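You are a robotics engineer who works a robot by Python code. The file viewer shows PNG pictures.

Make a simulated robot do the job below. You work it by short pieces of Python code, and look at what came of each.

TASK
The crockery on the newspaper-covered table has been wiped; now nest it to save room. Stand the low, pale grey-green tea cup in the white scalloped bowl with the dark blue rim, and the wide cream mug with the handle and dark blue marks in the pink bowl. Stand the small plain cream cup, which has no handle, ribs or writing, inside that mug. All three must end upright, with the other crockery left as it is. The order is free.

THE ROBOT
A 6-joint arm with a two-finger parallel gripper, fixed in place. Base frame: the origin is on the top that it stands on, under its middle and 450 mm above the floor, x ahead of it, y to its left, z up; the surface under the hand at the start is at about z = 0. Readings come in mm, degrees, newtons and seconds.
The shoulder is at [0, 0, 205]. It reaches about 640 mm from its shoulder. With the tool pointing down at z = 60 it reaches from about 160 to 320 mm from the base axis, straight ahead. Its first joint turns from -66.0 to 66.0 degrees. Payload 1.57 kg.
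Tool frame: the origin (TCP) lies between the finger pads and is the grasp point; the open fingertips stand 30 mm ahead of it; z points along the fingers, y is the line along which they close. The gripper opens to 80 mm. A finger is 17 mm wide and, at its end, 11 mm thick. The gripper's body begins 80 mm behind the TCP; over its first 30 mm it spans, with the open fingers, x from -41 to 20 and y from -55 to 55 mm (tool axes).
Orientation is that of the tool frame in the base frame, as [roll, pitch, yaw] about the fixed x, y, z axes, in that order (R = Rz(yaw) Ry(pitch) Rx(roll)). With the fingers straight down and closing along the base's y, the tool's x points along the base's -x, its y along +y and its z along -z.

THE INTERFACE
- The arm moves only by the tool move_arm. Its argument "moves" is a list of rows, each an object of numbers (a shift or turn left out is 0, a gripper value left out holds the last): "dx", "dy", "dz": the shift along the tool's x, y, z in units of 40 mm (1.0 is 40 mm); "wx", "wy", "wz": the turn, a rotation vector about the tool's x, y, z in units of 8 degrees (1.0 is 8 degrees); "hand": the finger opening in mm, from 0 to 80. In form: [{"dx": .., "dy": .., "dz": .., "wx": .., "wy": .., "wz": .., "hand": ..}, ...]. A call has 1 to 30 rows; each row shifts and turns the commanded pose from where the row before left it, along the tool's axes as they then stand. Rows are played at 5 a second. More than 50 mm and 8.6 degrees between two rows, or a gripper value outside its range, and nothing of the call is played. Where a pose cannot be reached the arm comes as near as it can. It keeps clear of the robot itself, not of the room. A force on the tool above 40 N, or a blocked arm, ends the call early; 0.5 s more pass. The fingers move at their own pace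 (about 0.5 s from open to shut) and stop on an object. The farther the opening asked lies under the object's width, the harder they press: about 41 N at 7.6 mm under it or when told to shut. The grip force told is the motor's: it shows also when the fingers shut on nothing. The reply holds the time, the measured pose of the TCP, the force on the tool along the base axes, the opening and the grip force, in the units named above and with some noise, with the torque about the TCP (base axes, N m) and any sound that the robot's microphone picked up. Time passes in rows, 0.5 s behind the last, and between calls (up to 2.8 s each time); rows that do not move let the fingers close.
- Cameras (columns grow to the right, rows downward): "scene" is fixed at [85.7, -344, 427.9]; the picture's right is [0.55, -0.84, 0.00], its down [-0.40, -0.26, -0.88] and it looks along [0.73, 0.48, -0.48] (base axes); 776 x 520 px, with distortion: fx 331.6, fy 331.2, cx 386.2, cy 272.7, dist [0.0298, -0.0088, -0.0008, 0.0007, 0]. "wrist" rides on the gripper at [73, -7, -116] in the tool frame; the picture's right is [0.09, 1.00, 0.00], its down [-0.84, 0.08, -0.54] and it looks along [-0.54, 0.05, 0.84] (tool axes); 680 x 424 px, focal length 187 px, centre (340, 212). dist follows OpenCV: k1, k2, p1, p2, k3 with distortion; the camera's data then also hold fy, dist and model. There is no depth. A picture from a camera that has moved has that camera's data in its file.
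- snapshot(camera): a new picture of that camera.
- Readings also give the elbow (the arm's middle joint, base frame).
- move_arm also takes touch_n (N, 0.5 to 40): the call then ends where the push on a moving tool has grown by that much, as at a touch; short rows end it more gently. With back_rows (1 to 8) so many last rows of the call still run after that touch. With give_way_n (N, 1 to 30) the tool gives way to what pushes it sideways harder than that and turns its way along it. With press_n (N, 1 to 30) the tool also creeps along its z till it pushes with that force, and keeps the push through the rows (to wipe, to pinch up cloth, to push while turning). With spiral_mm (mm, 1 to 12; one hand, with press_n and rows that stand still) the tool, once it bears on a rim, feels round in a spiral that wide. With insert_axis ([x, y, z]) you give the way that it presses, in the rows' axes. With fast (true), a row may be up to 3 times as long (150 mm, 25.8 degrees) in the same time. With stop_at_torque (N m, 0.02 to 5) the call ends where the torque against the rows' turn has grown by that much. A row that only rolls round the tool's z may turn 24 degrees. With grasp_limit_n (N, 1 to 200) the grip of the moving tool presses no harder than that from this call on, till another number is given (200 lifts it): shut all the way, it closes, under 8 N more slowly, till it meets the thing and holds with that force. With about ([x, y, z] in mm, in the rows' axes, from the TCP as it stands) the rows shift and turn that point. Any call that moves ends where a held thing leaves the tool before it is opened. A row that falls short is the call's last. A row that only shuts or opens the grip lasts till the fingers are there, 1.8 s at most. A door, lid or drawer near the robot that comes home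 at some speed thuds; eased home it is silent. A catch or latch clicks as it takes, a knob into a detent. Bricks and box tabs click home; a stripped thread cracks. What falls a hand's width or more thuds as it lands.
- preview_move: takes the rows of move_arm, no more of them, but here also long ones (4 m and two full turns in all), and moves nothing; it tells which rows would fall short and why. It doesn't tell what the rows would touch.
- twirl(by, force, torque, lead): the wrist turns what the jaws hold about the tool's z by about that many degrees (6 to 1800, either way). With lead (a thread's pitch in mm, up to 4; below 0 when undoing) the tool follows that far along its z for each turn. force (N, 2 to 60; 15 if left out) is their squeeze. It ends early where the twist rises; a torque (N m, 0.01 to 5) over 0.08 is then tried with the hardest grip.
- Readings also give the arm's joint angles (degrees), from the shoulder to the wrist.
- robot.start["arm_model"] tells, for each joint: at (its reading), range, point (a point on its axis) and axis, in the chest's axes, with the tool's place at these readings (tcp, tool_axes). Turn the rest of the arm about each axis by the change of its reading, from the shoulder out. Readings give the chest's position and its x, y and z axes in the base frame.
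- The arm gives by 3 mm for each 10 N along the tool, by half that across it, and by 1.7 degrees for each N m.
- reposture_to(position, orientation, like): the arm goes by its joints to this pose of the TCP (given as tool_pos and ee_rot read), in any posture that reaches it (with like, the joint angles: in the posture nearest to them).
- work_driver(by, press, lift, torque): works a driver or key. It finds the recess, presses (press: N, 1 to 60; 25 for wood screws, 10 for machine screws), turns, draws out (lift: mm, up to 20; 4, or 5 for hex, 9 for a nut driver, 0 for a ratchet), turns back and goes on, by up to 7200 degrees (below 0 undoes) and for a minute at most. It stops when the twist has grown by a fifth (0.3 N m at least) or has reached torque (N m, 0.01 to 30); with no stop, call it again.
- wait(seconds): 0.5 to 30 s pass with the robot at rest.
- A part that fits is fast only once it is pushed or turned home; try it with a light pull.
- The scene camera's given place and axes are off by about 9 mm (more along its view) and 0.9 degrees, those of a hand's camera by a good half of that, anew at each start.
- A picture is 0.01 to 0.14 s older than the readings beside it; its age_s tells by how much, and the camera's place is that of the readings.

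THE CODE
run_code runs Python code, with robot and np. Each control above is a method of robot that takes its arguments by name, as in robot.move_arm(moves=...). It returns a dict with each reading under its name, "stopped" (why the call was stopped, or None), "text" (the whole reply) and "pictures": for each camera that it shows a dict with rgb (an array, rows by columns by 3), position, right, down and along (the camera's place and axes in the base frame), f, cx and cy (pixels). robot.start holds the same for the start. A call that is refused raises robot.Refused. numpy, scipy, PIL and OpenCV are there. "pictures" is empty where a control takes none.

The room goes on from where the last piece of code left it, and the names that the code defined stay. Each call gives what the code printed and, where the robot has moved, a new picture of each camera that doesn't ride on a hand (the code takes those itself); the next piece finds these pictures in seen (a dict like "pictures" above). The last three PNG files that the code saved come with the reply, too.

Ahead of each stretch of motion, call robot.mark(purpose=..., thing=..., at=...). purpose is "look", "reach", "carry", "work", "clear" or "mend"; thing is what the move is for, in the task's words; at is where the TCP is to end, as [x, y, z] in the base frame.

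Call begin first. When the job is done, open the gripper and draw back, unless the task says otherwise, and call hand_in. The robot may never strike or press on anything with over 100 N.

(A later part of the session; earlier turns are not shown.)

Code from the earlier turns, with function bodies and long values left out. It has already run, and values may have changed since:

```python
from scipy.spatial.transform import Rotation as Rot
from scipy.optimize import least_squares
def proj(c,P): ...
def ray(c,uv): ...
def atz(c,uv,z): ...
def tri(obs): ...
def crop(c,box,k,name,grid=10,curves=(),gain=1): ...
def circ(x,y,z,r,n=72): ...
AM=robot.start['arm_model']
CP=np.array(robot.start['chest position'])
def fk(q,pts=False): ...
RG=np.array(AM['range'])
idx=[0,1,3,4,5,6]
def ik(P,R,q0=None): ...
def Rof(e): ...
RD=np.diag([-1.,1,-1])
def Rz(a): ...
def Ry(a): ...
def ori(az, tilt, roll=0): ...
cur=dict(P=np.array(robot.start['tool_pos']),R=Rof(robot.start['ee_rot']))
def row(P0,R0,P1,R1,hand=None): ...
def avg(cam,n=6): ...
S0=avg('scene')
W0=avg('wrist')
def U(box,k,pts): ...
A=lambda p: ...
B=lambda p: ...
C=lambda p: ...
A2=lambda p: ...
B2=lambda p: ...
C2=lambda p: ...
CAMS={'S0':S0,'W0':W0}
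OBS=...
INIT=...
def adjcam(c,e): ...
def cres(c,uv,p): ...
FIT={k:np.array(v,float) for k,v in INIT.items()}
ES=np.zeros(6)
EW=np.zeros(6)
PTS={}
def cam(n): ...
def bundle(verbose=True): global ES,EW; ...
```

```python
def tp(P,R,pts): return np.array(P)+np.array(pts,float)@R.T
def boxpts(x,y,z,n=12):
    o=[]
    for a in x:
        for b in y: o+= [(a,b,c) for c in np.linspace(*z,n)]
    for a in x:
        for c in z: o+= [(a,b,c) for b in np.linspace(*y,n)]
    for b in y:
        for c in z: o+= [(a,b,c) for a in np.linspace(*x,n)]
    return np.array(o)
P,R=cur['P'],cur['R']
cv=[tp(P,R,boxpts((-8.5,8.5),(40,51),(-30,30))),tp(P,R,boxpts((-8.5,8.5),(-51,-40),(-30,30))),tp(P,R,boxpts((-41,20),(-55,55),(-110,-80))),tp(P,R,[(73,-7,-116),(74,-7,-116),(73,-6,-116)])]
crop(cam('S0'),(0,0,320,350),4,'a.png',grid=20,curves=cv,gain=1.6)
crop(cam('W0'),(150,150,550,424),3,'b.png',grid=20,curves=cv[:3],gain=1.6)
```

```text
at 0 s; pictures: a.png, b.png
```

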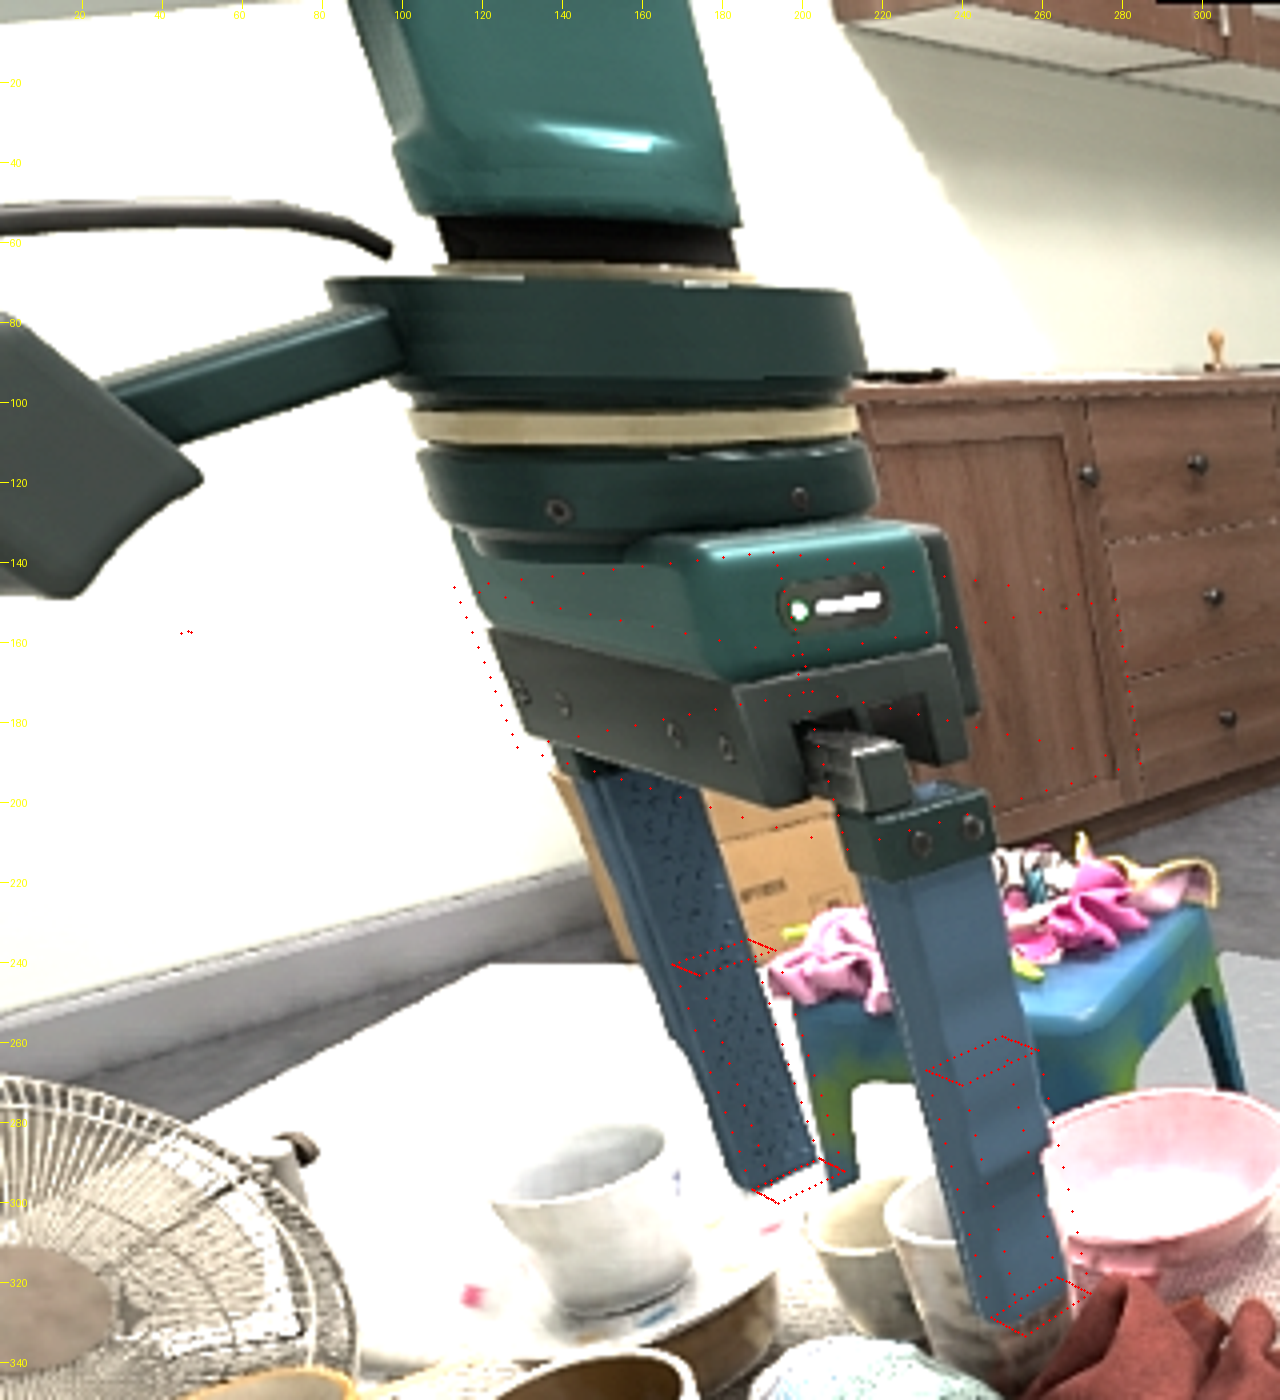

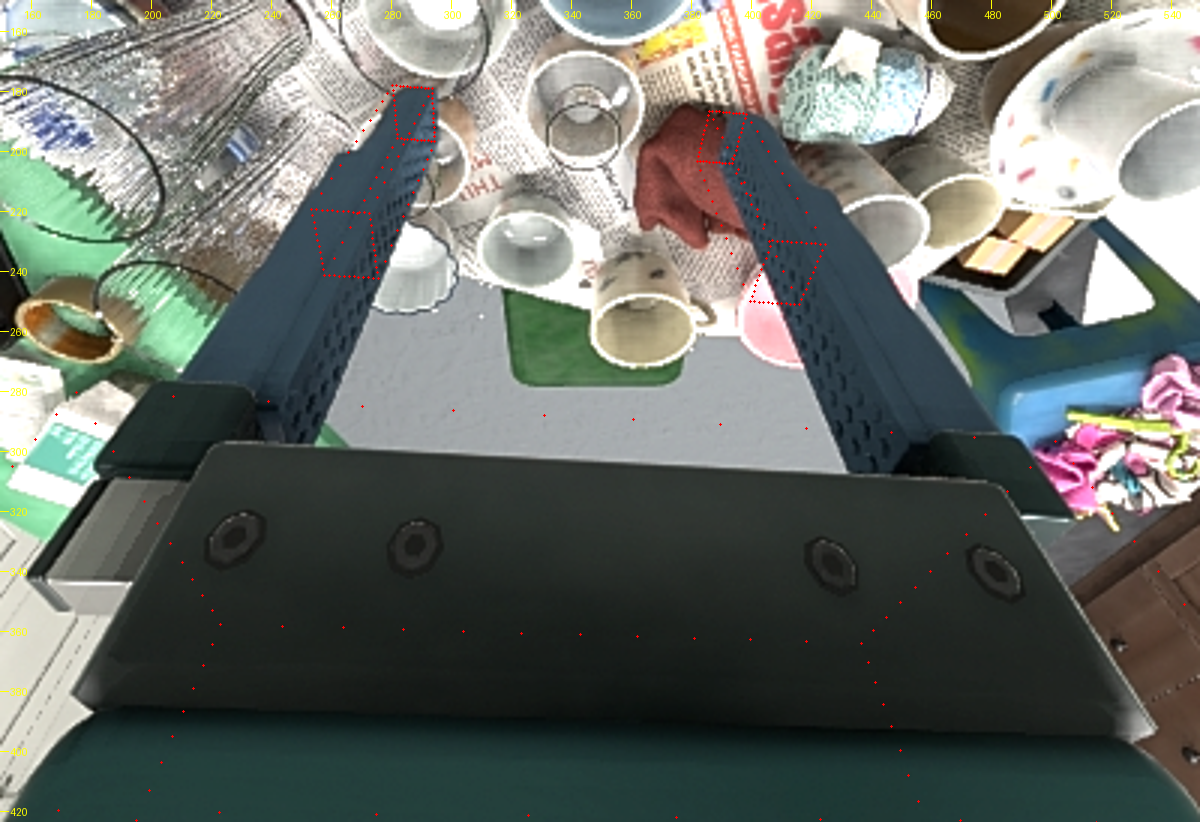

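```python
from scipy.spatial.transform import Slerp
from scipy.interpolate import CubicSpline, PchipInterpolator
def Rx(a): return Rot.from_euler('x',a,degrees=True).as_matrix()
def gori(az,t,s): return Rz(az)@Rx(-s)@Ry(-t)@RD      # s>0: hand leans to the left
def pinch(cx,cy,zrim,r,az,t,s,side,depth):
    "side +1: left wall; s wall slope (>=0); depth: tip centre under the rim"
    R=gori(az,t,s*side); n=Rz(az)@[0,side,0]; w=np.cos(np.radians(s))*np.array([0,0,1.])+np.sin(np.radians(s))*n
    mid=np.array([cx,cy,zrim])+r*n-w*depth/2       # middle of the pad overlap
    return mid-R[:,2]*(30-depth/2/np.cos(np.radians(t))),R
def handpts(o):
    a=np.linspace(0,2*np.pi,24,endpoint=False)
    d={'fing':np.r_[boxpts((-8.5,8.5),(o/2,o/2+11),(0,30),6),boxpts((-8.5,8.5),(-o/2-11,-o/2),(0,30),6),boxpts((-10,10),(o/2,o/2+17),(-80,0),8),boxpts((-10,10),(-o/2-17,-o/2),(-80,0),8)],
       'body':np.r_[boxpts((-41,20),(-55,55),(-115,-80)),np.concatenate([np.stack([45*np.cos(a),45*np.sin(a),0*a+z],1) for z in range(-240,-110,15)])],
       'cam':boxpts((65,115),(-35,25),(-165,-112))}
    return d
EXTRA={'cloth':(370,30,65,60),'yarn':(290,110,60,55),'plate':(290,290,95,85),'platecup':(290,290,150,38),'ribbed':(160,-230,125,42)}
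def clear(P,R,o,skip=(),top=4):
    res=[]
    for part,p in handpts(o).items():
        p=tp(P,R,p)
        for n,(x,y,z,r) in {**FIT,**EXTRA}.items():
            if n in skip: continue
            dr=np.maximum(np.hypot(p[:,0]-x,p[:,1]-y)-r-2,0); dz=np.maximum(p[:,2]-z,0)
            res.append((round(float(np.hypot(dr,dz).min())),part,n))
    return sorted(res)[:top]
def prev(P,R): return robot.preview_move(moves=[row(cur['P'],cur['R'],P,R)])['text'][:110]
for t in (22,25,28):
  for az0,az1 in ((0,-10),(5,0)):
    for nm,c,zr,az in (('pick',FIT['tea'],48,az0),('over',FIT['scal'],112,az1),('place',FIT['scal'],55,az1)):
        P,R=pinch(c[0],c[1],zr,38.5,az,t,9,1,15); q,e=ik(P,R)
        print(t,az,nm,P.round(),q.round(),prev(P,R),clear(P,R,20,('tea','scal'),3))
```

```text
22 0 pick [423. -55.  61.] [ -2.  43.   0.  89. -20.  28.  16.] every row is in reach [(7, 'fing', 'cloth'), (24, 'fing', 'mug'), (29, 'cam', 'st1')]
22 -10 over [ 456. -161.  125.] [11. 57.  0. 39. -9. 62. -0.] every row is in reach [(36, 'body', 'g2'), (63, 'fing', 'g2'), (66, 'cam', 'g2')]
22 -10 place [ 456. -161.   68.] [ 11.  59.   0.  52. -11.  47.   3.] every row is in reach [(34, 'body', 'g2'), (35, 'cam', 'st1'), (41, 'cam', 'wine')]
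22 5 pick [419. -55.  61.] [ -1.  42.   0.  90. -16.  26.   7.] every row is in reach [(6, 'fing', 'cloth'), (27, 'fing', 'mug'), (29, 'cam', 'st1')]
22 0 over [ 449. -162.  125.] [ 14.  52.   0.  47.  -4.  58. -14.] every row is in reach [(27, 'body', 'g2'), (50, 'cam', 'g2'), (55, 'fing', 'g2')]
22 0 place [ 449. -162.   68.] [ 14.  56.   0.  57.  -4.  44. -13.] every row is in reach [(25, 'body', 'g2'), (34, 'cam', 'wine'), (46, 'cam', 'g2')]
25 0 pick [422. -55.  60.] [ -2.  41.   0.  95. -26.  21.  22.] every row is in reach [(6, 'fing', 'cloth'), (22, 'cam', 'st1'), (24, 'fing', 'mug')]
25 -10 over [ 455. -161.  124.] [ 12.  51.   0.  52. -10.  52.   1.] every row is in reach [(34, 'body', 'g2'), (62, 'fing', 'g2'), (65, 'cam', 'g2')]
25 -10 place [ 455. -161.   67.] [ 12.  55.   0.  61. -12.  39.   4.] every row is in reach [(27, 'cam', 'st1'), (32, 'cam', 'wine'), (33, 'body', 'g2')]
25 5 pick [418. -56.  60.] [ -1.  40.   0.  96. -19.  19.  10.] every row is in reach [(5, 'fing', 'cloth'), (22, 'cam', 'st1'), (27, 'fing', 'mug')]
25 0 over [ 448. -162.  124.] [ 14.  48.   0.  56.  -2.  49. -15.] every row is in reach [(24, 'body', 'g2'), (49, 'cam', 'g2'), (53, 'fing', 'g2')]
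25 0 place [ 448. -162.   67.] [ 14.  53.   0.  64.  -3.  36. -14.] every row is in reach [(23, 'body', 'g2'), (25, 'cam', 'wine'), (42, 'cam', 'st2')]
28 0 pick [421. -55.  59.] [ -1.  39.   0. 103. -40.  13.  36.] every row is in reach [(6, 'fing', 'cloth'), (16, 'cam', 'st1'), (23, 'fing', 'mug')]
28 -10 over [ 454. -161.  123.] [ 12.  47.   0.  61. -10.  43.   2.] every row is in reach [(32, 'body', 'g2'), (60, 'fing', 'g2'), (66, 'cam', 'g2')]
28 -10 place [ 454. -161.   66.] [ 12.  52.   0.  69. -14.  31.   6.] every row is in reach [(20, 'cam', 'st1'), (23, 'cam', 'wine'), (32, 'body', 'g2')]
28 5 pick [417. -56.  59.] [  0.  38.   0. 102. -28.  12.  19.] every row is in reach [(5, 'fing', 'cloth'), (17, 'cam', 'st1'), (23, 'cam', 'blue')]
28 0 over [ 447. -162.  123.] [ 15.  45.   0.  63.  -1.  42. -16.] every row is in reach [(21, 'body', 'g2'), (48, 'cam', 'g2'), (51, 'fing', 'g2')]
28 0 place [ 447. -162.   66.] [ 15.  51.   0.  70.  -2.  30. -16.] every row is in reach [(16, 'cam', 'wine'), (21, 'body', 'g2'), (37, 'cam', 'st2')]
at 0 s; pictures: scene
```

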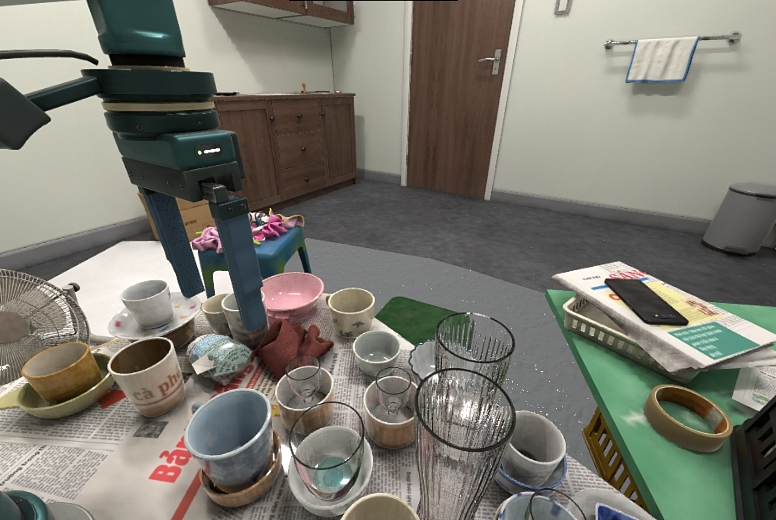

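```python
cur['hand']=80.
def upd(r):
    cur['P']=np.array(r['tool_pos']); cur['R']=Rof(r['ee_rot']); cur['q']=r['joint angles']; cur['w']=r['width']
    print('stopped:',r['stopped']); print(r['text']); return r
def path(way,hand=None,step=30,rstep=6,ease=True,nmin=2):
    "way: list of (P,R); smooth path from the present pose"
    Ps=np.array([cur['P']]+[np.array(w[0],float) for w in way]); Rs=[cur['R']]+[w[1] for w in way]
    seg=[max(np.linalg.norm(Ps[i+1]-Ps[i])/step,np.degrees(Rot.from_matrix(Rs[i].T@Rs[i+1]).magnitude())/rstep,1e-3) for i in range(len(way))]
    T=np.r_[0,np.cumsum(seg)]; fP=PchipInterpolator(T,Ps); fR=Slerp(T,Rot.from_matrix(np.array(Rs)))
    n=max(nmin,int(np.ceil(T[-1]*(1.25 if ease else 1)))); u=np.arange(1,n+1)/n
    if ease: u=0.4*u+0.6*(0.5-0.5*np.cos(np.pi*u))
    poses=[(fP(min(t,T[-1])),fR(min(t,T[-1])).as_matrix()) for t in u*T[-1]]
    rows=[]; P,R=cur['P'],cur['R']
    for i,(p,r) in enumerate(poses):
        rows.append(row(P,R,p,r,hand)); P,R=p,r
    return rows,poses
def check(rows,poses,o,skip=()):
    print(len(rows),'rows;',robot.preview_move(moves=rows)['text'])
    print('least clearance',sorted([clear(p,r,o,skip,1)[0]+(i,) for i,(p,r) in enumerate(poses)])[:3])
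def grab(name):
    CAMS[name]=avg('wrist' if name[0]=='W' else 'scene',5); CAMS[name]['tcp']=(cur['P'].copy(),cur['R'].copy()); return cam(name)
c=FIT['tea']; Pg,Rg=pinch(c[0],c[1],c[2],c[3],-6,22,9,1,15)
Pp=Pg+[-12,6,70]
rows,poses=path([((cur['P']+Pp)/2+[15,0,15],Slerp([0,1],Rot.from_matrix([cur['R'],Rg]))(.55).as_matrix()),(Pp,Rg)],hand=30)
check(rows,poses,50)
robot.mark(purpose='reach',thing='low pale grey-green tea cup',at=Pp.round().tolist())
upd(robot.move_arm(moves=rows)); print(Pp)
W1=grab('W1'); S1=grab('S1')
crop(W1,(140,60,540,300),4,'a.png',grid=20,curves=[circ(*FIT[n]) for n in FIT])
```

```text
11 rows; every row is in reach
least clearance [(30, 'fing', 'cloth', 10), (40, 'fing', 'cloth', 9), (54, 'fing', 'cloth', 8)]
stopped: None
time_s: 3.0
tool_pos: [414.7, -47.6, 129.1]
ee_rot: [-170.4, 21.8, 177.4]
wrist_force: [-0.2, -0.9, 0.1]
ft_torque: [-0.01, 0.01, -0.02]
width: 30.3
grasp_force: 0.1
joint angles: [-5.1, 34.4, 0.0, 81.9, -17.7, 44.8, 20.1]
elbow: [146.7, 14.1, 380.1]
joints allow a turn about the tool's z of: [150.0, -190.0]
chest position: [0.3, 0.9, 205.5]
chest axes: [[1.0, 0.0, 0.0], [0.0, 1.0, 0.0], [0.0, 0.0, 1.0]]
[414.85229801 -47.93394927 130.34237588]
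at 3 s; pictures: scene, a.png
```

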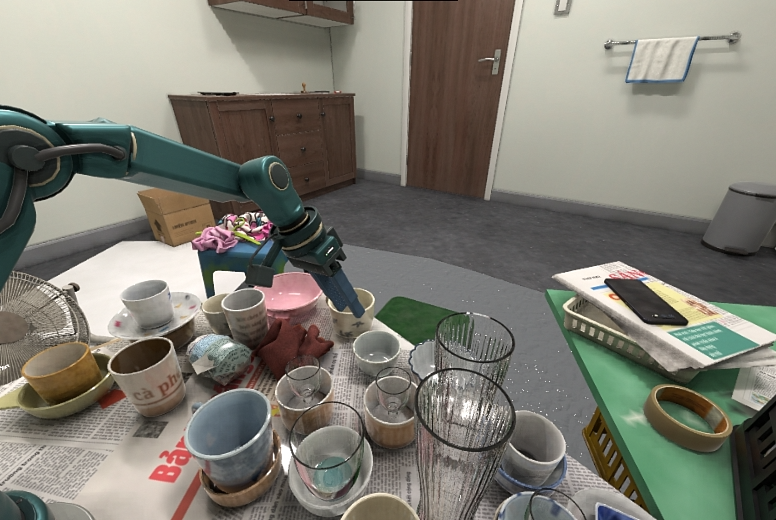

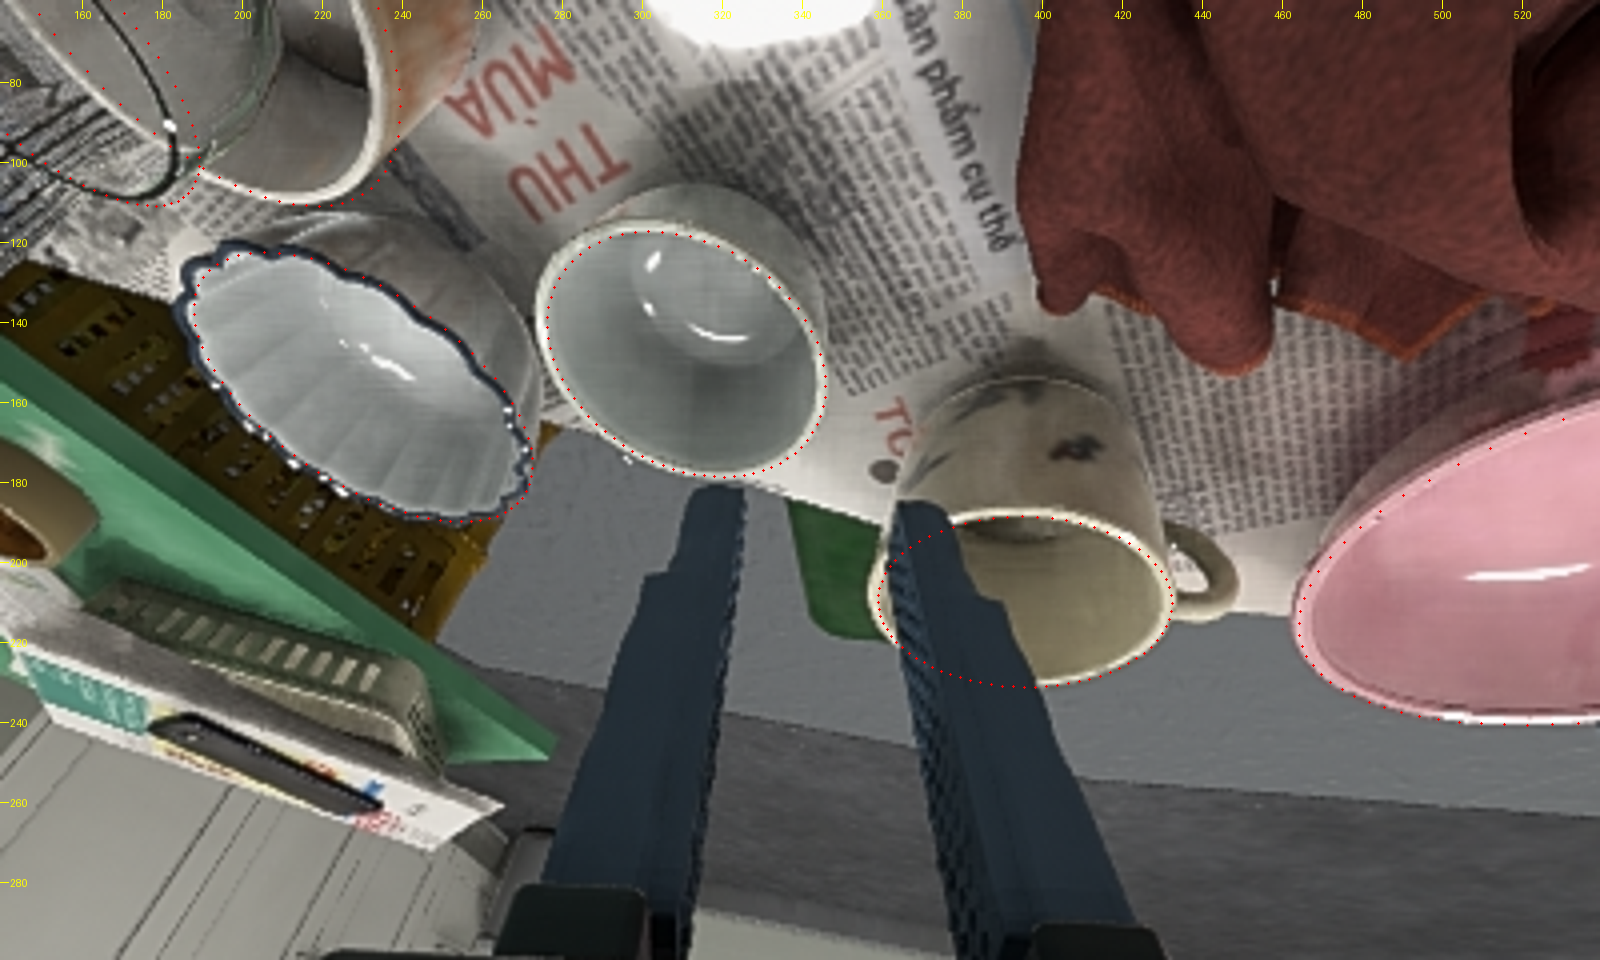

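```python
crop(W1,(170,90,370,210),7,'a.png')
crop(W1,(340,0,680,260),4,'b.png',grid=20)
crop(S1,(180,255,400,385),7,'c.png')
```

```text
at 3 s; pictures: a.png, b.png, c.png
```

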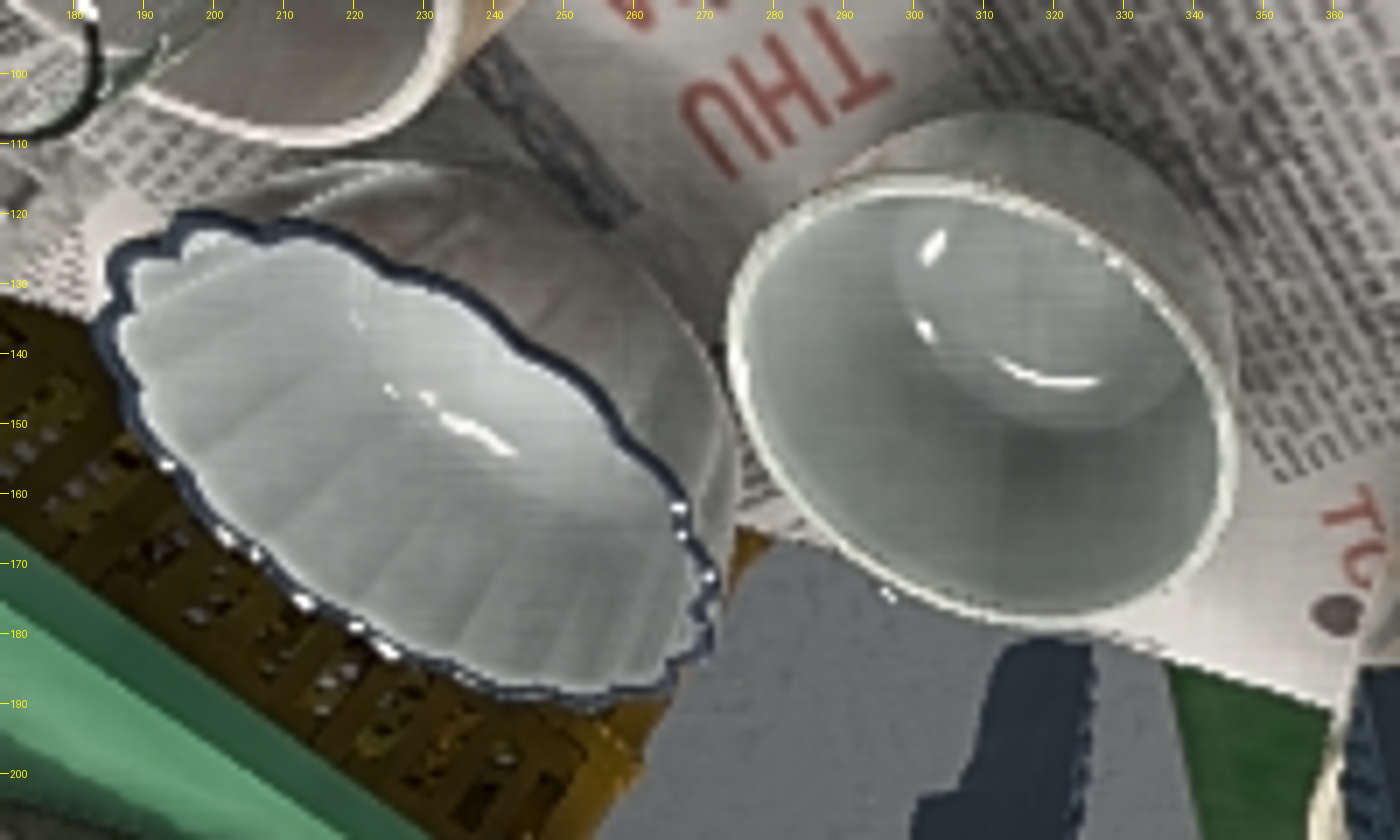

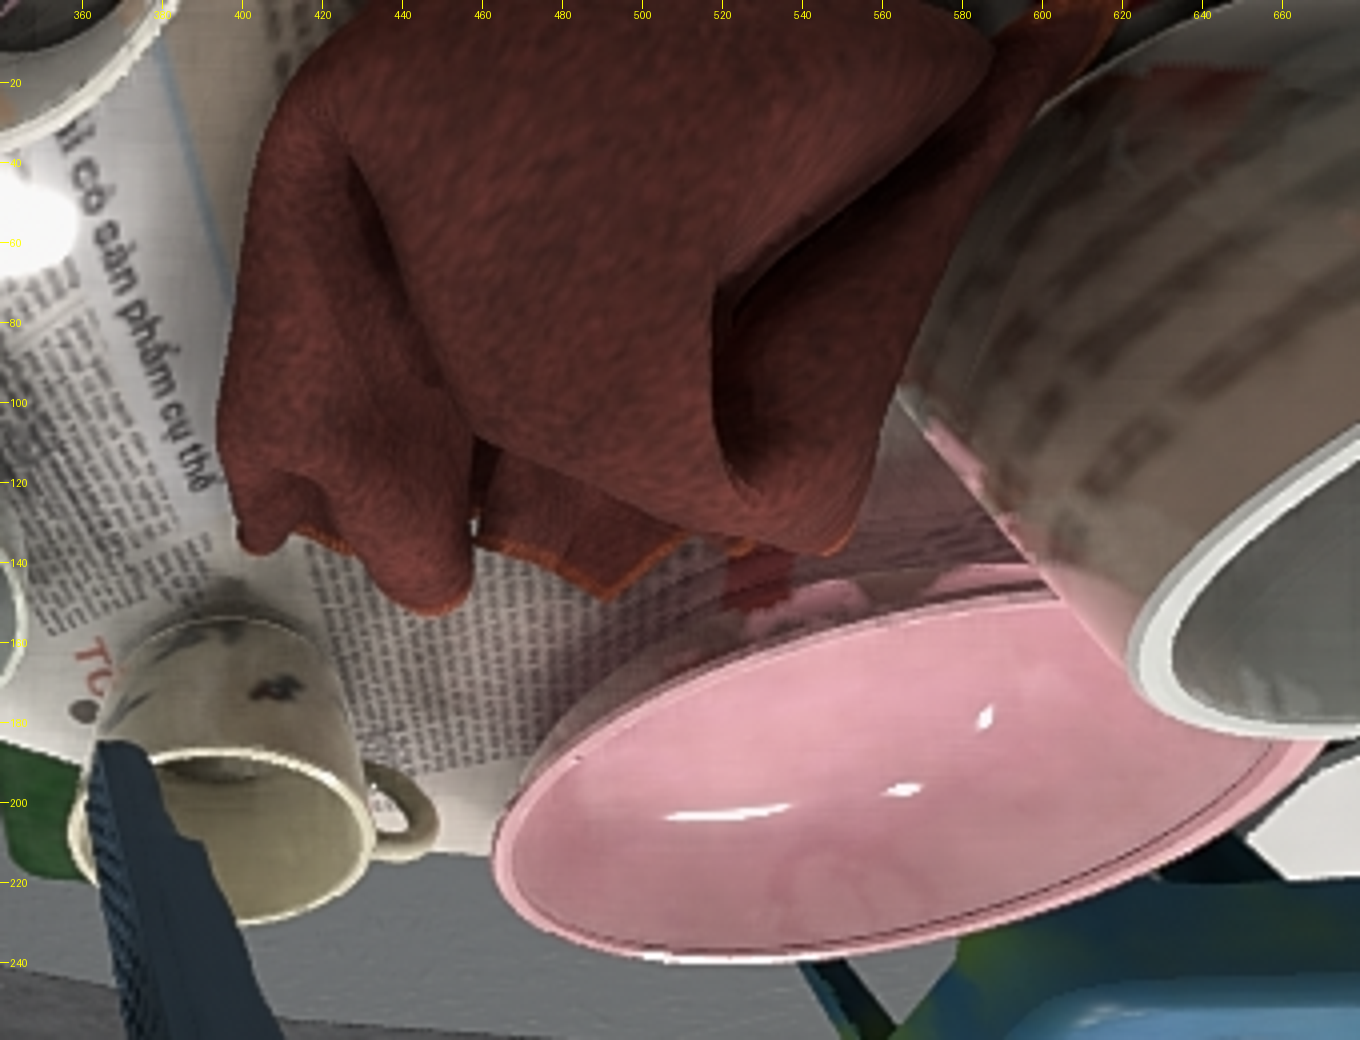

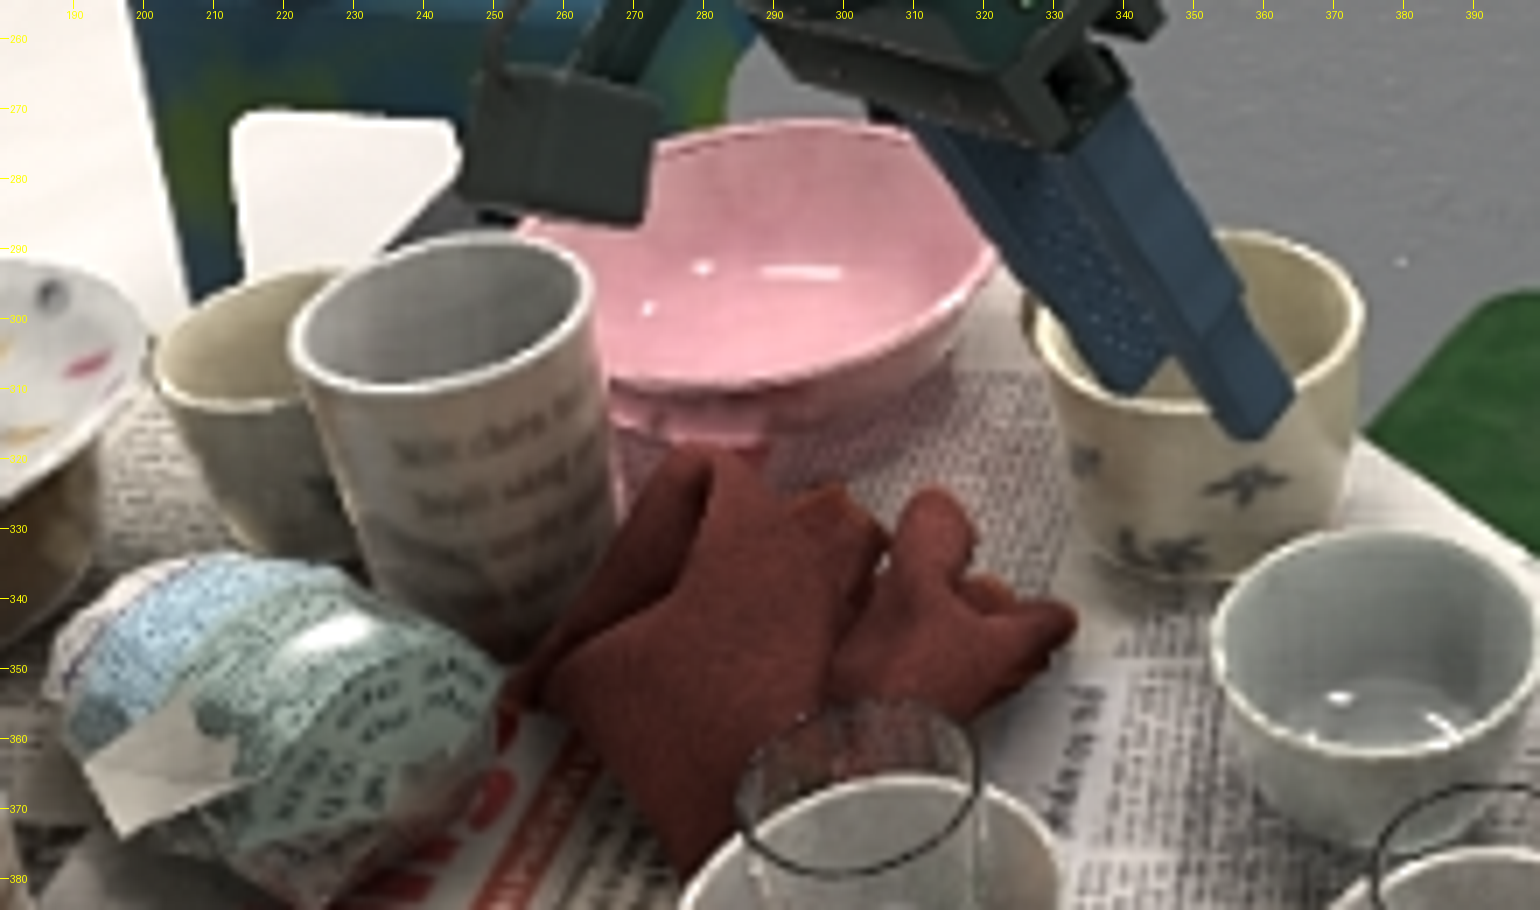

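```python
a=lambda p:U((170,90),7,p); b=lambda p:U((340,0),4,p); c_=lambda p:U((180,255),7,p); d=lambda p:U((140,60),4,p)
OBS['tea'].append(('W1',a([(735,335),(775,235),(850,192),(930,185),(1030,210),(1130,275),(1200,365),(1228,460),(1200,555),(1130,607),(1040,622),(930,597),(830,530),(765,440)])))
OBS['scal'].append(('W1',a([(105,330),(120,265),(200,220),(300,228),(400,270),(500,325),(590,390),(675,495),(708,590),(695,655),(600,700),(500,692),(390,650),(300,598),(220,530),(145,440)])))
OBS['mug'].append(('W1',b([(73,835),(85,790),(160,760),(230,752),(300,765),(355,800),(370,845),(345,890),(295,913),(250,920),(90,878)])))
OBS['pink'].append(('W1',b([(502,860),(530,800),(620,730),(760,660),(900,618),(1040,598),(540,920),(640,953),(760,960),(920,940),(1080,890),(1220,820),(1300,752)])))
OBS['pat'].append(('W1',b([(1157,660),(1190,580),(1270,500),(1350,445),(1190,712),(1270,730),(1340,730)])))
OBS['pat'].append(('S1',c_([(297,345),(340,290),(420,250),(500,237),(570,255),(588,285),(550,335),(470,375),(390,390),(320,377)])))
OBS['ram2'].append(('W1',d([(210,178),(290,197),(350,178),(377,120),(368,60),(120,120),(50,50)])))
OBS['st2'].append(('W1',d([(172,150),(135,198),(70,185),(150,80),(105,10)])))
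# table points seen in several pictures
PTS={'dot':[('W1',a([(1338,615)])[0]),('W0',A([(510,387)])[0])],
     'clothtip':[('W1',b([(260,545)])[0]),('W0',A([(632,275)])[0]),('S1',c_([(1070,620)])[0])],
     'mark':[('W1',b([(277,687)])[0]),('W0',A([(655,368)])[0]),('S1',c_([(1086,462)])[0])]}
TOOLP=[('W1',(8.5,0,30),(344.7,183.2)),('W0',(8.5,0,30),(343.6,183.1))]
def bundle(verbose=True):
    global ES,EW
    names=list(OBS); pn=list(PTS)
    def f(x):
        cs={n:adjcam(c,x[:6] if n[0]=='S' else x[6:12]) for n,c in CAMS.items()}
        r=[x[:3]/np.array([4,4,7]),x[3:6]/.55,x[6:9]/np.array([2.5,2.5,4]),x[9:12]/.33]
        for cn,p,uv in TOOLP: r.append((proj(cs[cn],tp(*CAMS[cn]['tcp'],[p]))[0]-uv)/np.array([.4,1.5]))
        for i,n in enumerate(names):
            p=x[12+4*i:16+4*i]
            for cn,uv in OBS[n]: r.append(cres(cs[cn],uv,p)/(1.2 if n=='scal' else .6))
        for i,n in enumerate(pn):
            P=x[12+4*len(names)+3*i:][:3]
            for cn,uv in PTS[n]: r.append((proj(cs[cn],P)[0]-uv)/1.)
        return np.concatenate(r)
    x0=np.r_[ES,EW,np.concatenate([FIT[n] for n in names]),np.concatenate([tri([(cam(c),uv) for c,uv in PTS[n]])[0] for n in pn]+[[]])]
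    s=least_squares(f,x0,loss='soft_l1',x_scale='jac',max_nfev=30); x=s.x
    sd=np.sqrt(np.diag(np.linalg.pinv(s.jac.T@s.jac)))
    ES,EW=x[:6],x[6:12]; print('ES',ES.round(2),'EW',EW.round(2),sd[6:12].round(2))
    for i,n in enumerate(names):
        FIT[n]=x[12+4*i:16+4*i]
        if verbose: print(n,FIT[n].round(1),sd[12+4*i:16+4*i].round(1),[(cn,round(float(np.sqrt(np.mean(cres(cam(cn),uv,FIT[n])**2))),2)) for cn,uv in OBS[n]])
    for i,n in enumerate(pn): print(n,x[12+4*len(names)+3*i:][:3].round(1))
    for cn,p,uv in TOOLP: print((proj(cam(cn),tp(*CAMS[cn]['tcp'],[p]))[0]-uv).round(1))
bundle()
def profile(name,sil,zs):
    "largest radius at each height whose circle stays inside the silhouette points' rays"
    x,y,zr,r=FIT[name]; out=[]
    for z in zs:
        o=[]
        for cn,uv in sil:
            P=atz(cam(cn),uv,z); o.append(np.hypot(P[:,0]-x,P[:,1]-y).min())
        out.append((z,np.round(o,1).tolist()))
    return out
from scipy.interpolate import interp1d
def dens(p): p=np.array(p,float); return interp1d(np.arange(len(p)),p,axis=0)(np.linspace(0,len(p)-1,10*len(p)))
for l in profile('tea',[('S0',C(dens([(343,650),(356,715),(375,775),(400,830),(440,880),(500,912),(560,920)]))),('S0',C(dens([(768,655),(750,720),(728,790),(700,855),(660,900),(600,918)]))),('W1',a(dens([(810,188),(870,145),(940,119),(1010,112),(1080,130),(1150,175),(1205,245),(1232,330),(1240,440)])))],range(48,-1,-4)): print(l)
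```

```text
ES [-0.8   1.54  1.44 -1.   -0.05 -0.05] EW [-2.2  -0.08  0.13 -0.23 -0.1   0.15] [0.6  1.12 1.8  0.15 0.14 0.18]
tea [427.4 -99.1  49.7  38.2] [1.8 0.7 1.9 0.3] [('S0', 0.28), ('W0', 0.35), ('W1', 0.35)]
mug [488.6   1.2  68.6  42.7] [2.4 0.8 2.  0.4] [('S0', 0.41), ('W0', 0.3), ('W1', 0.68)]
small [351.5 207.   63.5  32.3] [2.8 3.6 3.5 0.6] [('S0', 0.2), ('W0', 0.14)]
pat [351.6 129.1 100.8  33.6] [2.  2.5 2.5 0.3] [('S0', 0.28), ('W0', 0.46), ('W1', 0.76), ('S1', 0.45)]
pink [469.8 159.1  47.7  72.8] [2.3 1.9 2.4 0.6] [('S0', 0.4), ('W0', 0.5), ('W1', 0.46)]
scal [ 452.4 -206.    51.5   51.2] [2.1 1.5 2.  0.7] [('S0', 0.3), ('W0', 0.15), ('W1', 0.32)]
blue [194.5 -61.7  94.4  43.3] [1.6 0.8 2.5 0.3] [('S0', 0.26), ('W0', 0.28)]
g1 [ 280.2 -293.2  191.1   39.7] [1.5 1.2 2.  0.3] [('S0', 0.4), ('W0', 0.26)]
g2 [ 370.1 -269.3  191.3   39.6] [1.9 1.2 1.9 0.4] [('S0', 0.43), ('W0', 0.25)]
wine [ 240.8 -164.6  100.4   38.6] [1.6 0.8 2.4 0.3] [('S0', 0.63), ('W0', 0.44)]
st1 [297.9 -69.1  94.6  22.5] [1.9 1.1 2.5 0.4] [('S0', 0.21), ('W0', 0.22)]
ram1 [295.6 -69.   59.5  38.1] [1.9 1.1 2.6 0.4] [('S0', 0.19), ('W0', 0.24)]
ram2 [ 345.8 -183.5   59.3   38.3] [1.6 0.9 1.9 0.3] [('S0', 0.52), ('W0', 0.61), ('W1', 0.42)]
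st2 [ 345.1 -182.9   94.6   22.5] [1.5 0.9 1.8 0.4] [('S0', 0.23), ('W0', 0.74), ('W1', 0.28)]
caphe [191.6 132.7  98.   36. ] [1.9 3.2 3.9 0.6] [('S0', 0.89), ('W0', 0.88)]
dot [500.7 -45.2   2.1]
clothtip [425.6  -0.    7.5]
mark [446.4   9.3  42.1]
[-0.5 -1. ]
[0.4 0.8]
(48, [38.7, 38.5, 40.0])
(44, [38.3, 37.8, 39.2])
(40, [37.9, 37.1, 38.3])
(36, [37.2, 36.3, 37.4])
(32, [36.5, 35.4, 36.6])
(28, [35.7, 34.6, 35.7])
(24, [34.7, 33.7, 34.6])
(20, [33.6, 32.8, 33.2])
(16, [32.4, 31.7, 31.4])
(12, [30.6, 30.5, 29.2])
(8, [28.2, 29.3, 26.9])
(4, [24.7, 25.9, 24.7])
(0, [21.1, 22.4, 22.5])
at 3 s; pictures: none, as the robot has not moved
```

```python
EXTRA['cloth']=(370,45,60,55)
c=FIT['tea']; Pg,Rg=pinch(c[0],c[1],49,38.2,-6,22,11,1,15)
rows,poses=path([(Pg+[-2,3,30],Rg),(Pg,Rg)],hand=24,step=20)
check(rows,poses,28,('tea',))
robot.mark(purpose='reach',thing='low pale grey-green tea cup',at=Pg.round().tolist())
upd(robot.move_arm(moves=rows)); print(Pg)
W2=grab('W2'); S2=grab('S2')
crop(W2,(200,100,480,300),5,'a.png',grid=20,curves=[circ(*FIT[n]) for n in FIT])
crop(S2,(270,260,470,400),7,'b.png',curves=[circ(*FIT['tea'])])
```

```text
5 rows; every row is in reach
least clearance [(15, 'fing', 'mug', 2), (15, 'fing', 'mug', 3), (15, 'fing', 'mug', 4)]
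stopped: None
time_s: 4.5
tool_pos: [422.6, -58.7, 62.9]
ee_rot: [-168.2, 21.4, 178.7]
wrist_force: [-0.8, -0.4, 0.1]
ft_torque: [-0.01, 0.0, 0.02]
width: 24.2
grasp_force: 0.1
joint angles: [-3.8, 43.2, 0.0, 88.2, -27.1, 31.1, 28.6]
elbow: [172.1, 12.6, 351.9]
joints allow a turn about the tool's z of: [140.0, -200.0]
chest position: [0.3, 0.9, 205.5]
chest axes: [[1.0, 0.0, 0.0], [0.0, 1.0, 0.0], [0.0, 0.0, 1.0]]
[423.49276049 -57.82356318  61.58005852]
at 5 s; pictures: scene, a.png, b.png
```

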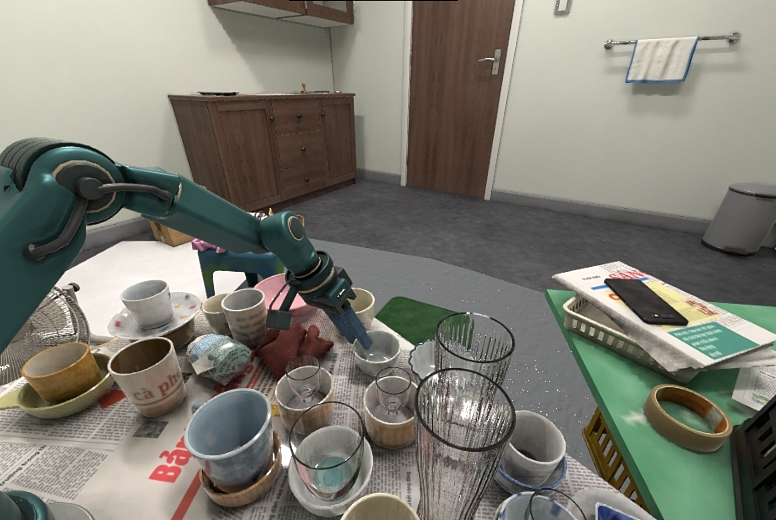

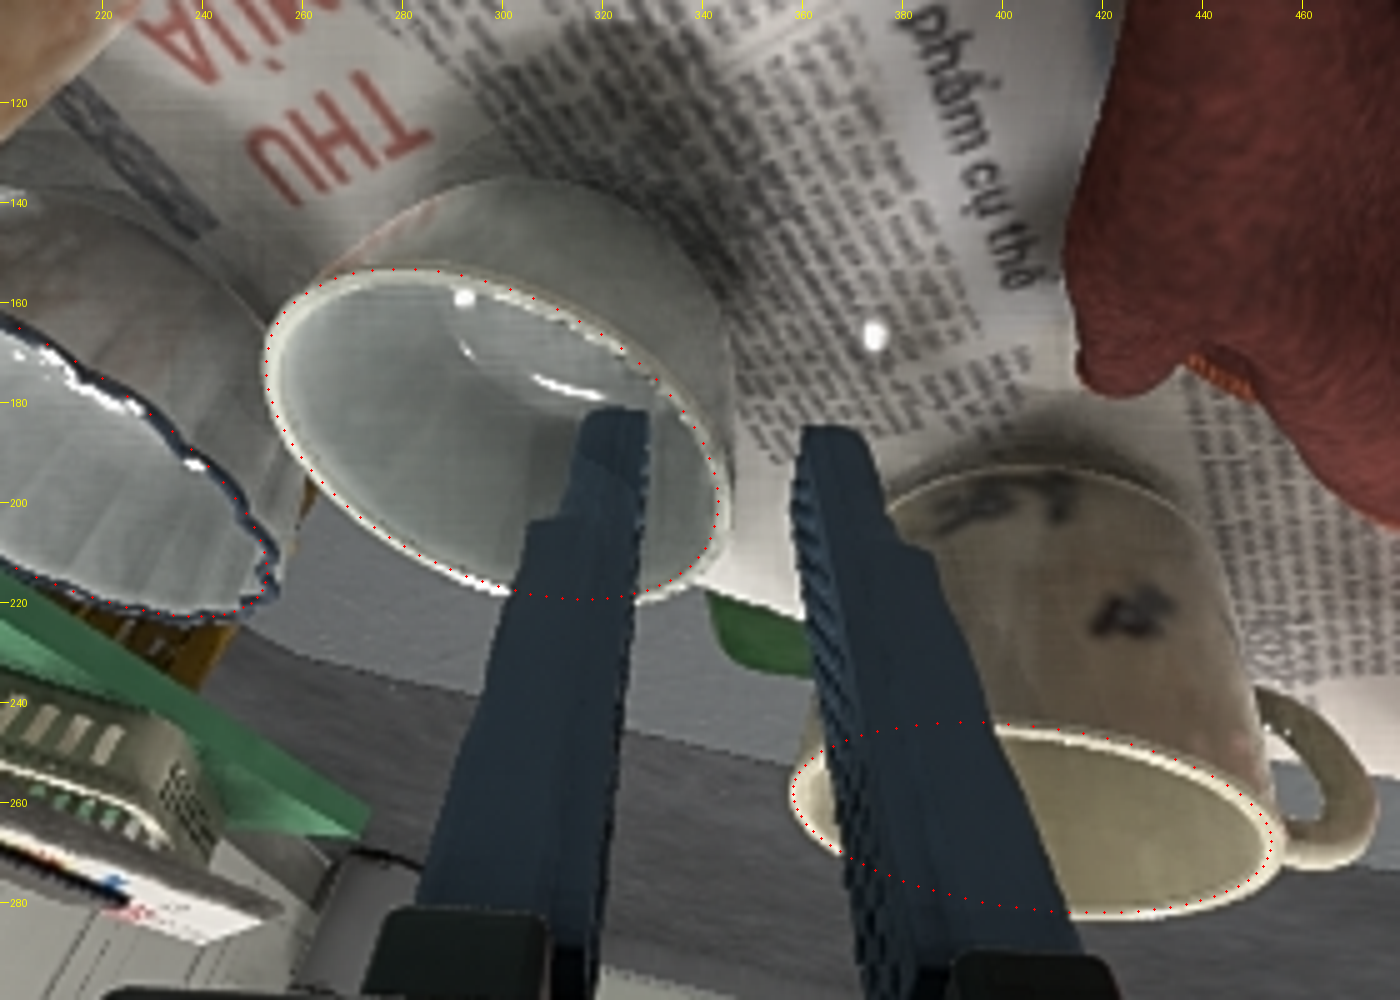

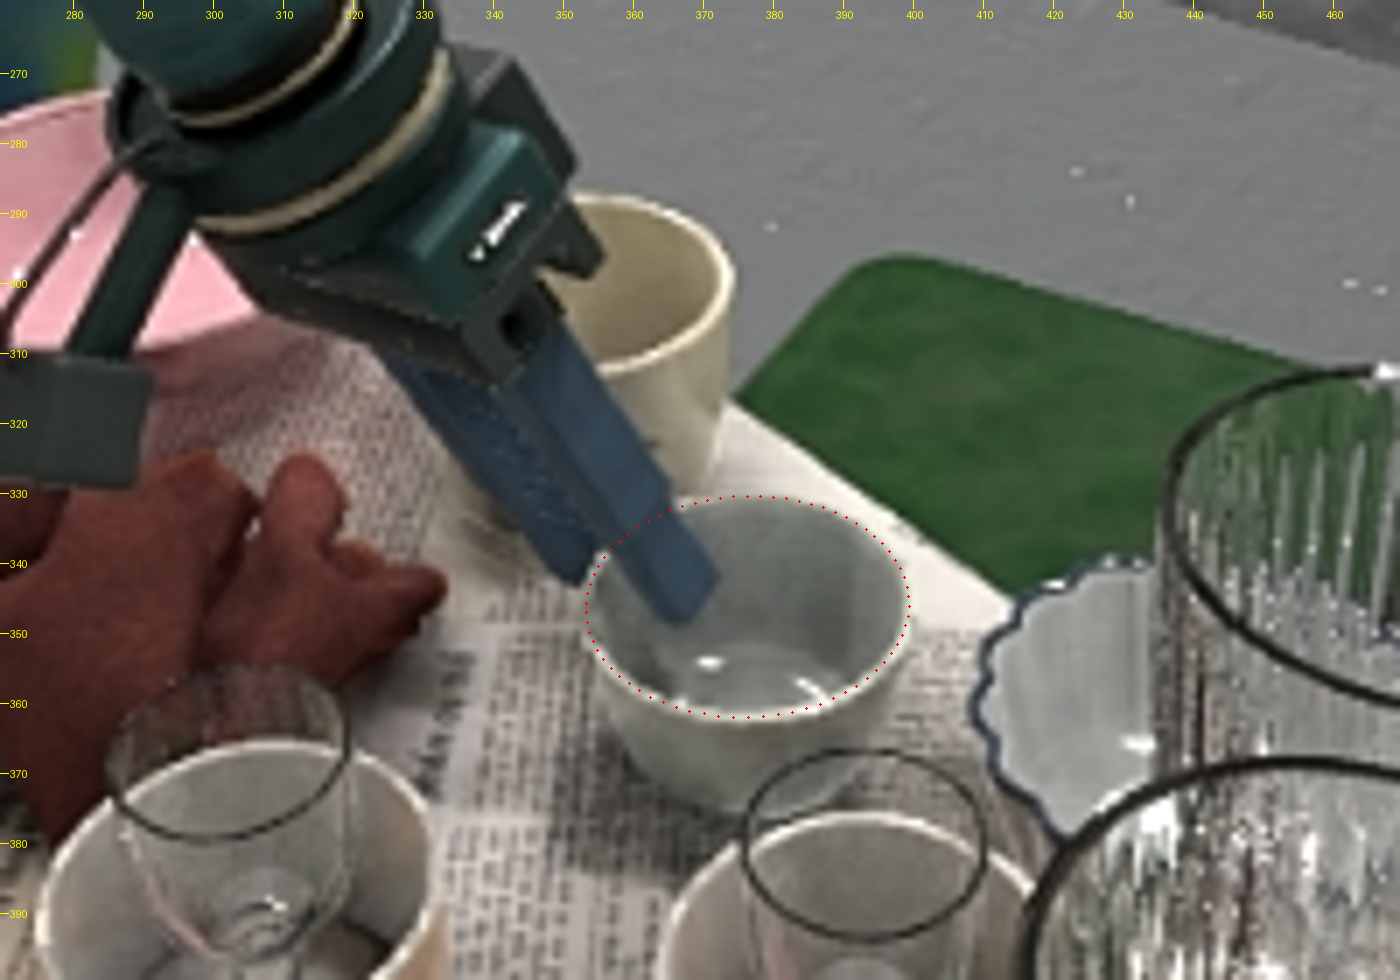

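```python
e=lambda p:U((200,100),5,p)
OBS['tea'].append(('W2',e([(272,360),(305,300),(400,274),(500,291),(600,335),(680,410),(724,500),(705,565),(660,595),(480,583),(400,545),(320,475),(285,420)])))
OBS['mug'].append(('W2',e([(797,790),(820,760),(815,835),(1020,732),(1120,745),(1220,785),(1277,845),(1240,890),(1160,912),(1090,915)])))
robot.mark(purpose='reach',thing='low pale grey-green tea cup',at=Pg.round().tolist())
upd(robot.move_arm(moves=[row(cur['P'],cur['R'],cur['P']+[0.5,0.5,-1.2],cur['R'],8),dict(hand=0)]))
W3=grab('W3')
bundle(False); print({k:FIT[k].round(1) for k in ('tea','scal','mug','pink')})
crop(cam('W3'),(140,100,420,300),5,'a.png',grid=20,curves=[circ(*FIT[n]) for n in FIT])
```

```text
stopped: None
time_s: 5.3
tool_pos: [423.6, -59.3, 60.6]
ee_rot: [-168.2, 21.5, 178.8]
wrist_force: [0.4, 0.0, 1.1]
ft_torque: [-0.05, -0.01, -0.02]
width: 4.5
grasp_force: 40.7
joint angles: [-3.8, 43.7, 0.0, 87.7, -27.1, 31.1, 28.4]
elbow: [173.1, 11.3, 352.9]
joints allow a turn about the tool's z of: [140.0, -200.0]
chest position: [0.3, 0.9, 205.5]
chest axes: [[1.0, 0.0, 0.0], [0.0, 1.0, 0.0], [0.0, 0.0, 1.0]]
ES [-1.7   3.28  3.03 -0.82  0.03 -0.08] EW [-2.48 -0.43  1.31 -0.35 -0.01  0.29] [0.55 1.11 1.7  0.13 0.12 0.16]
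dot [500.5 -45.    3.1]
clothtip [426.2   0.    7.8]
mark [446.8   9.1  42.5]
[-0.5 -1.2]
[0.4 0.6]
{'tea': array([428.3, -98.4,  49.5,  38.1]), 'scal': array([ 452.8, -205.1,   51.2,   50.9]), 'mug': array([488.3,   1.2,  69.3,  42.4]), 'pink': array([470.9, 159.2,  47.7,  73. ])}
at 5 s; pictures: scene, a.png
```

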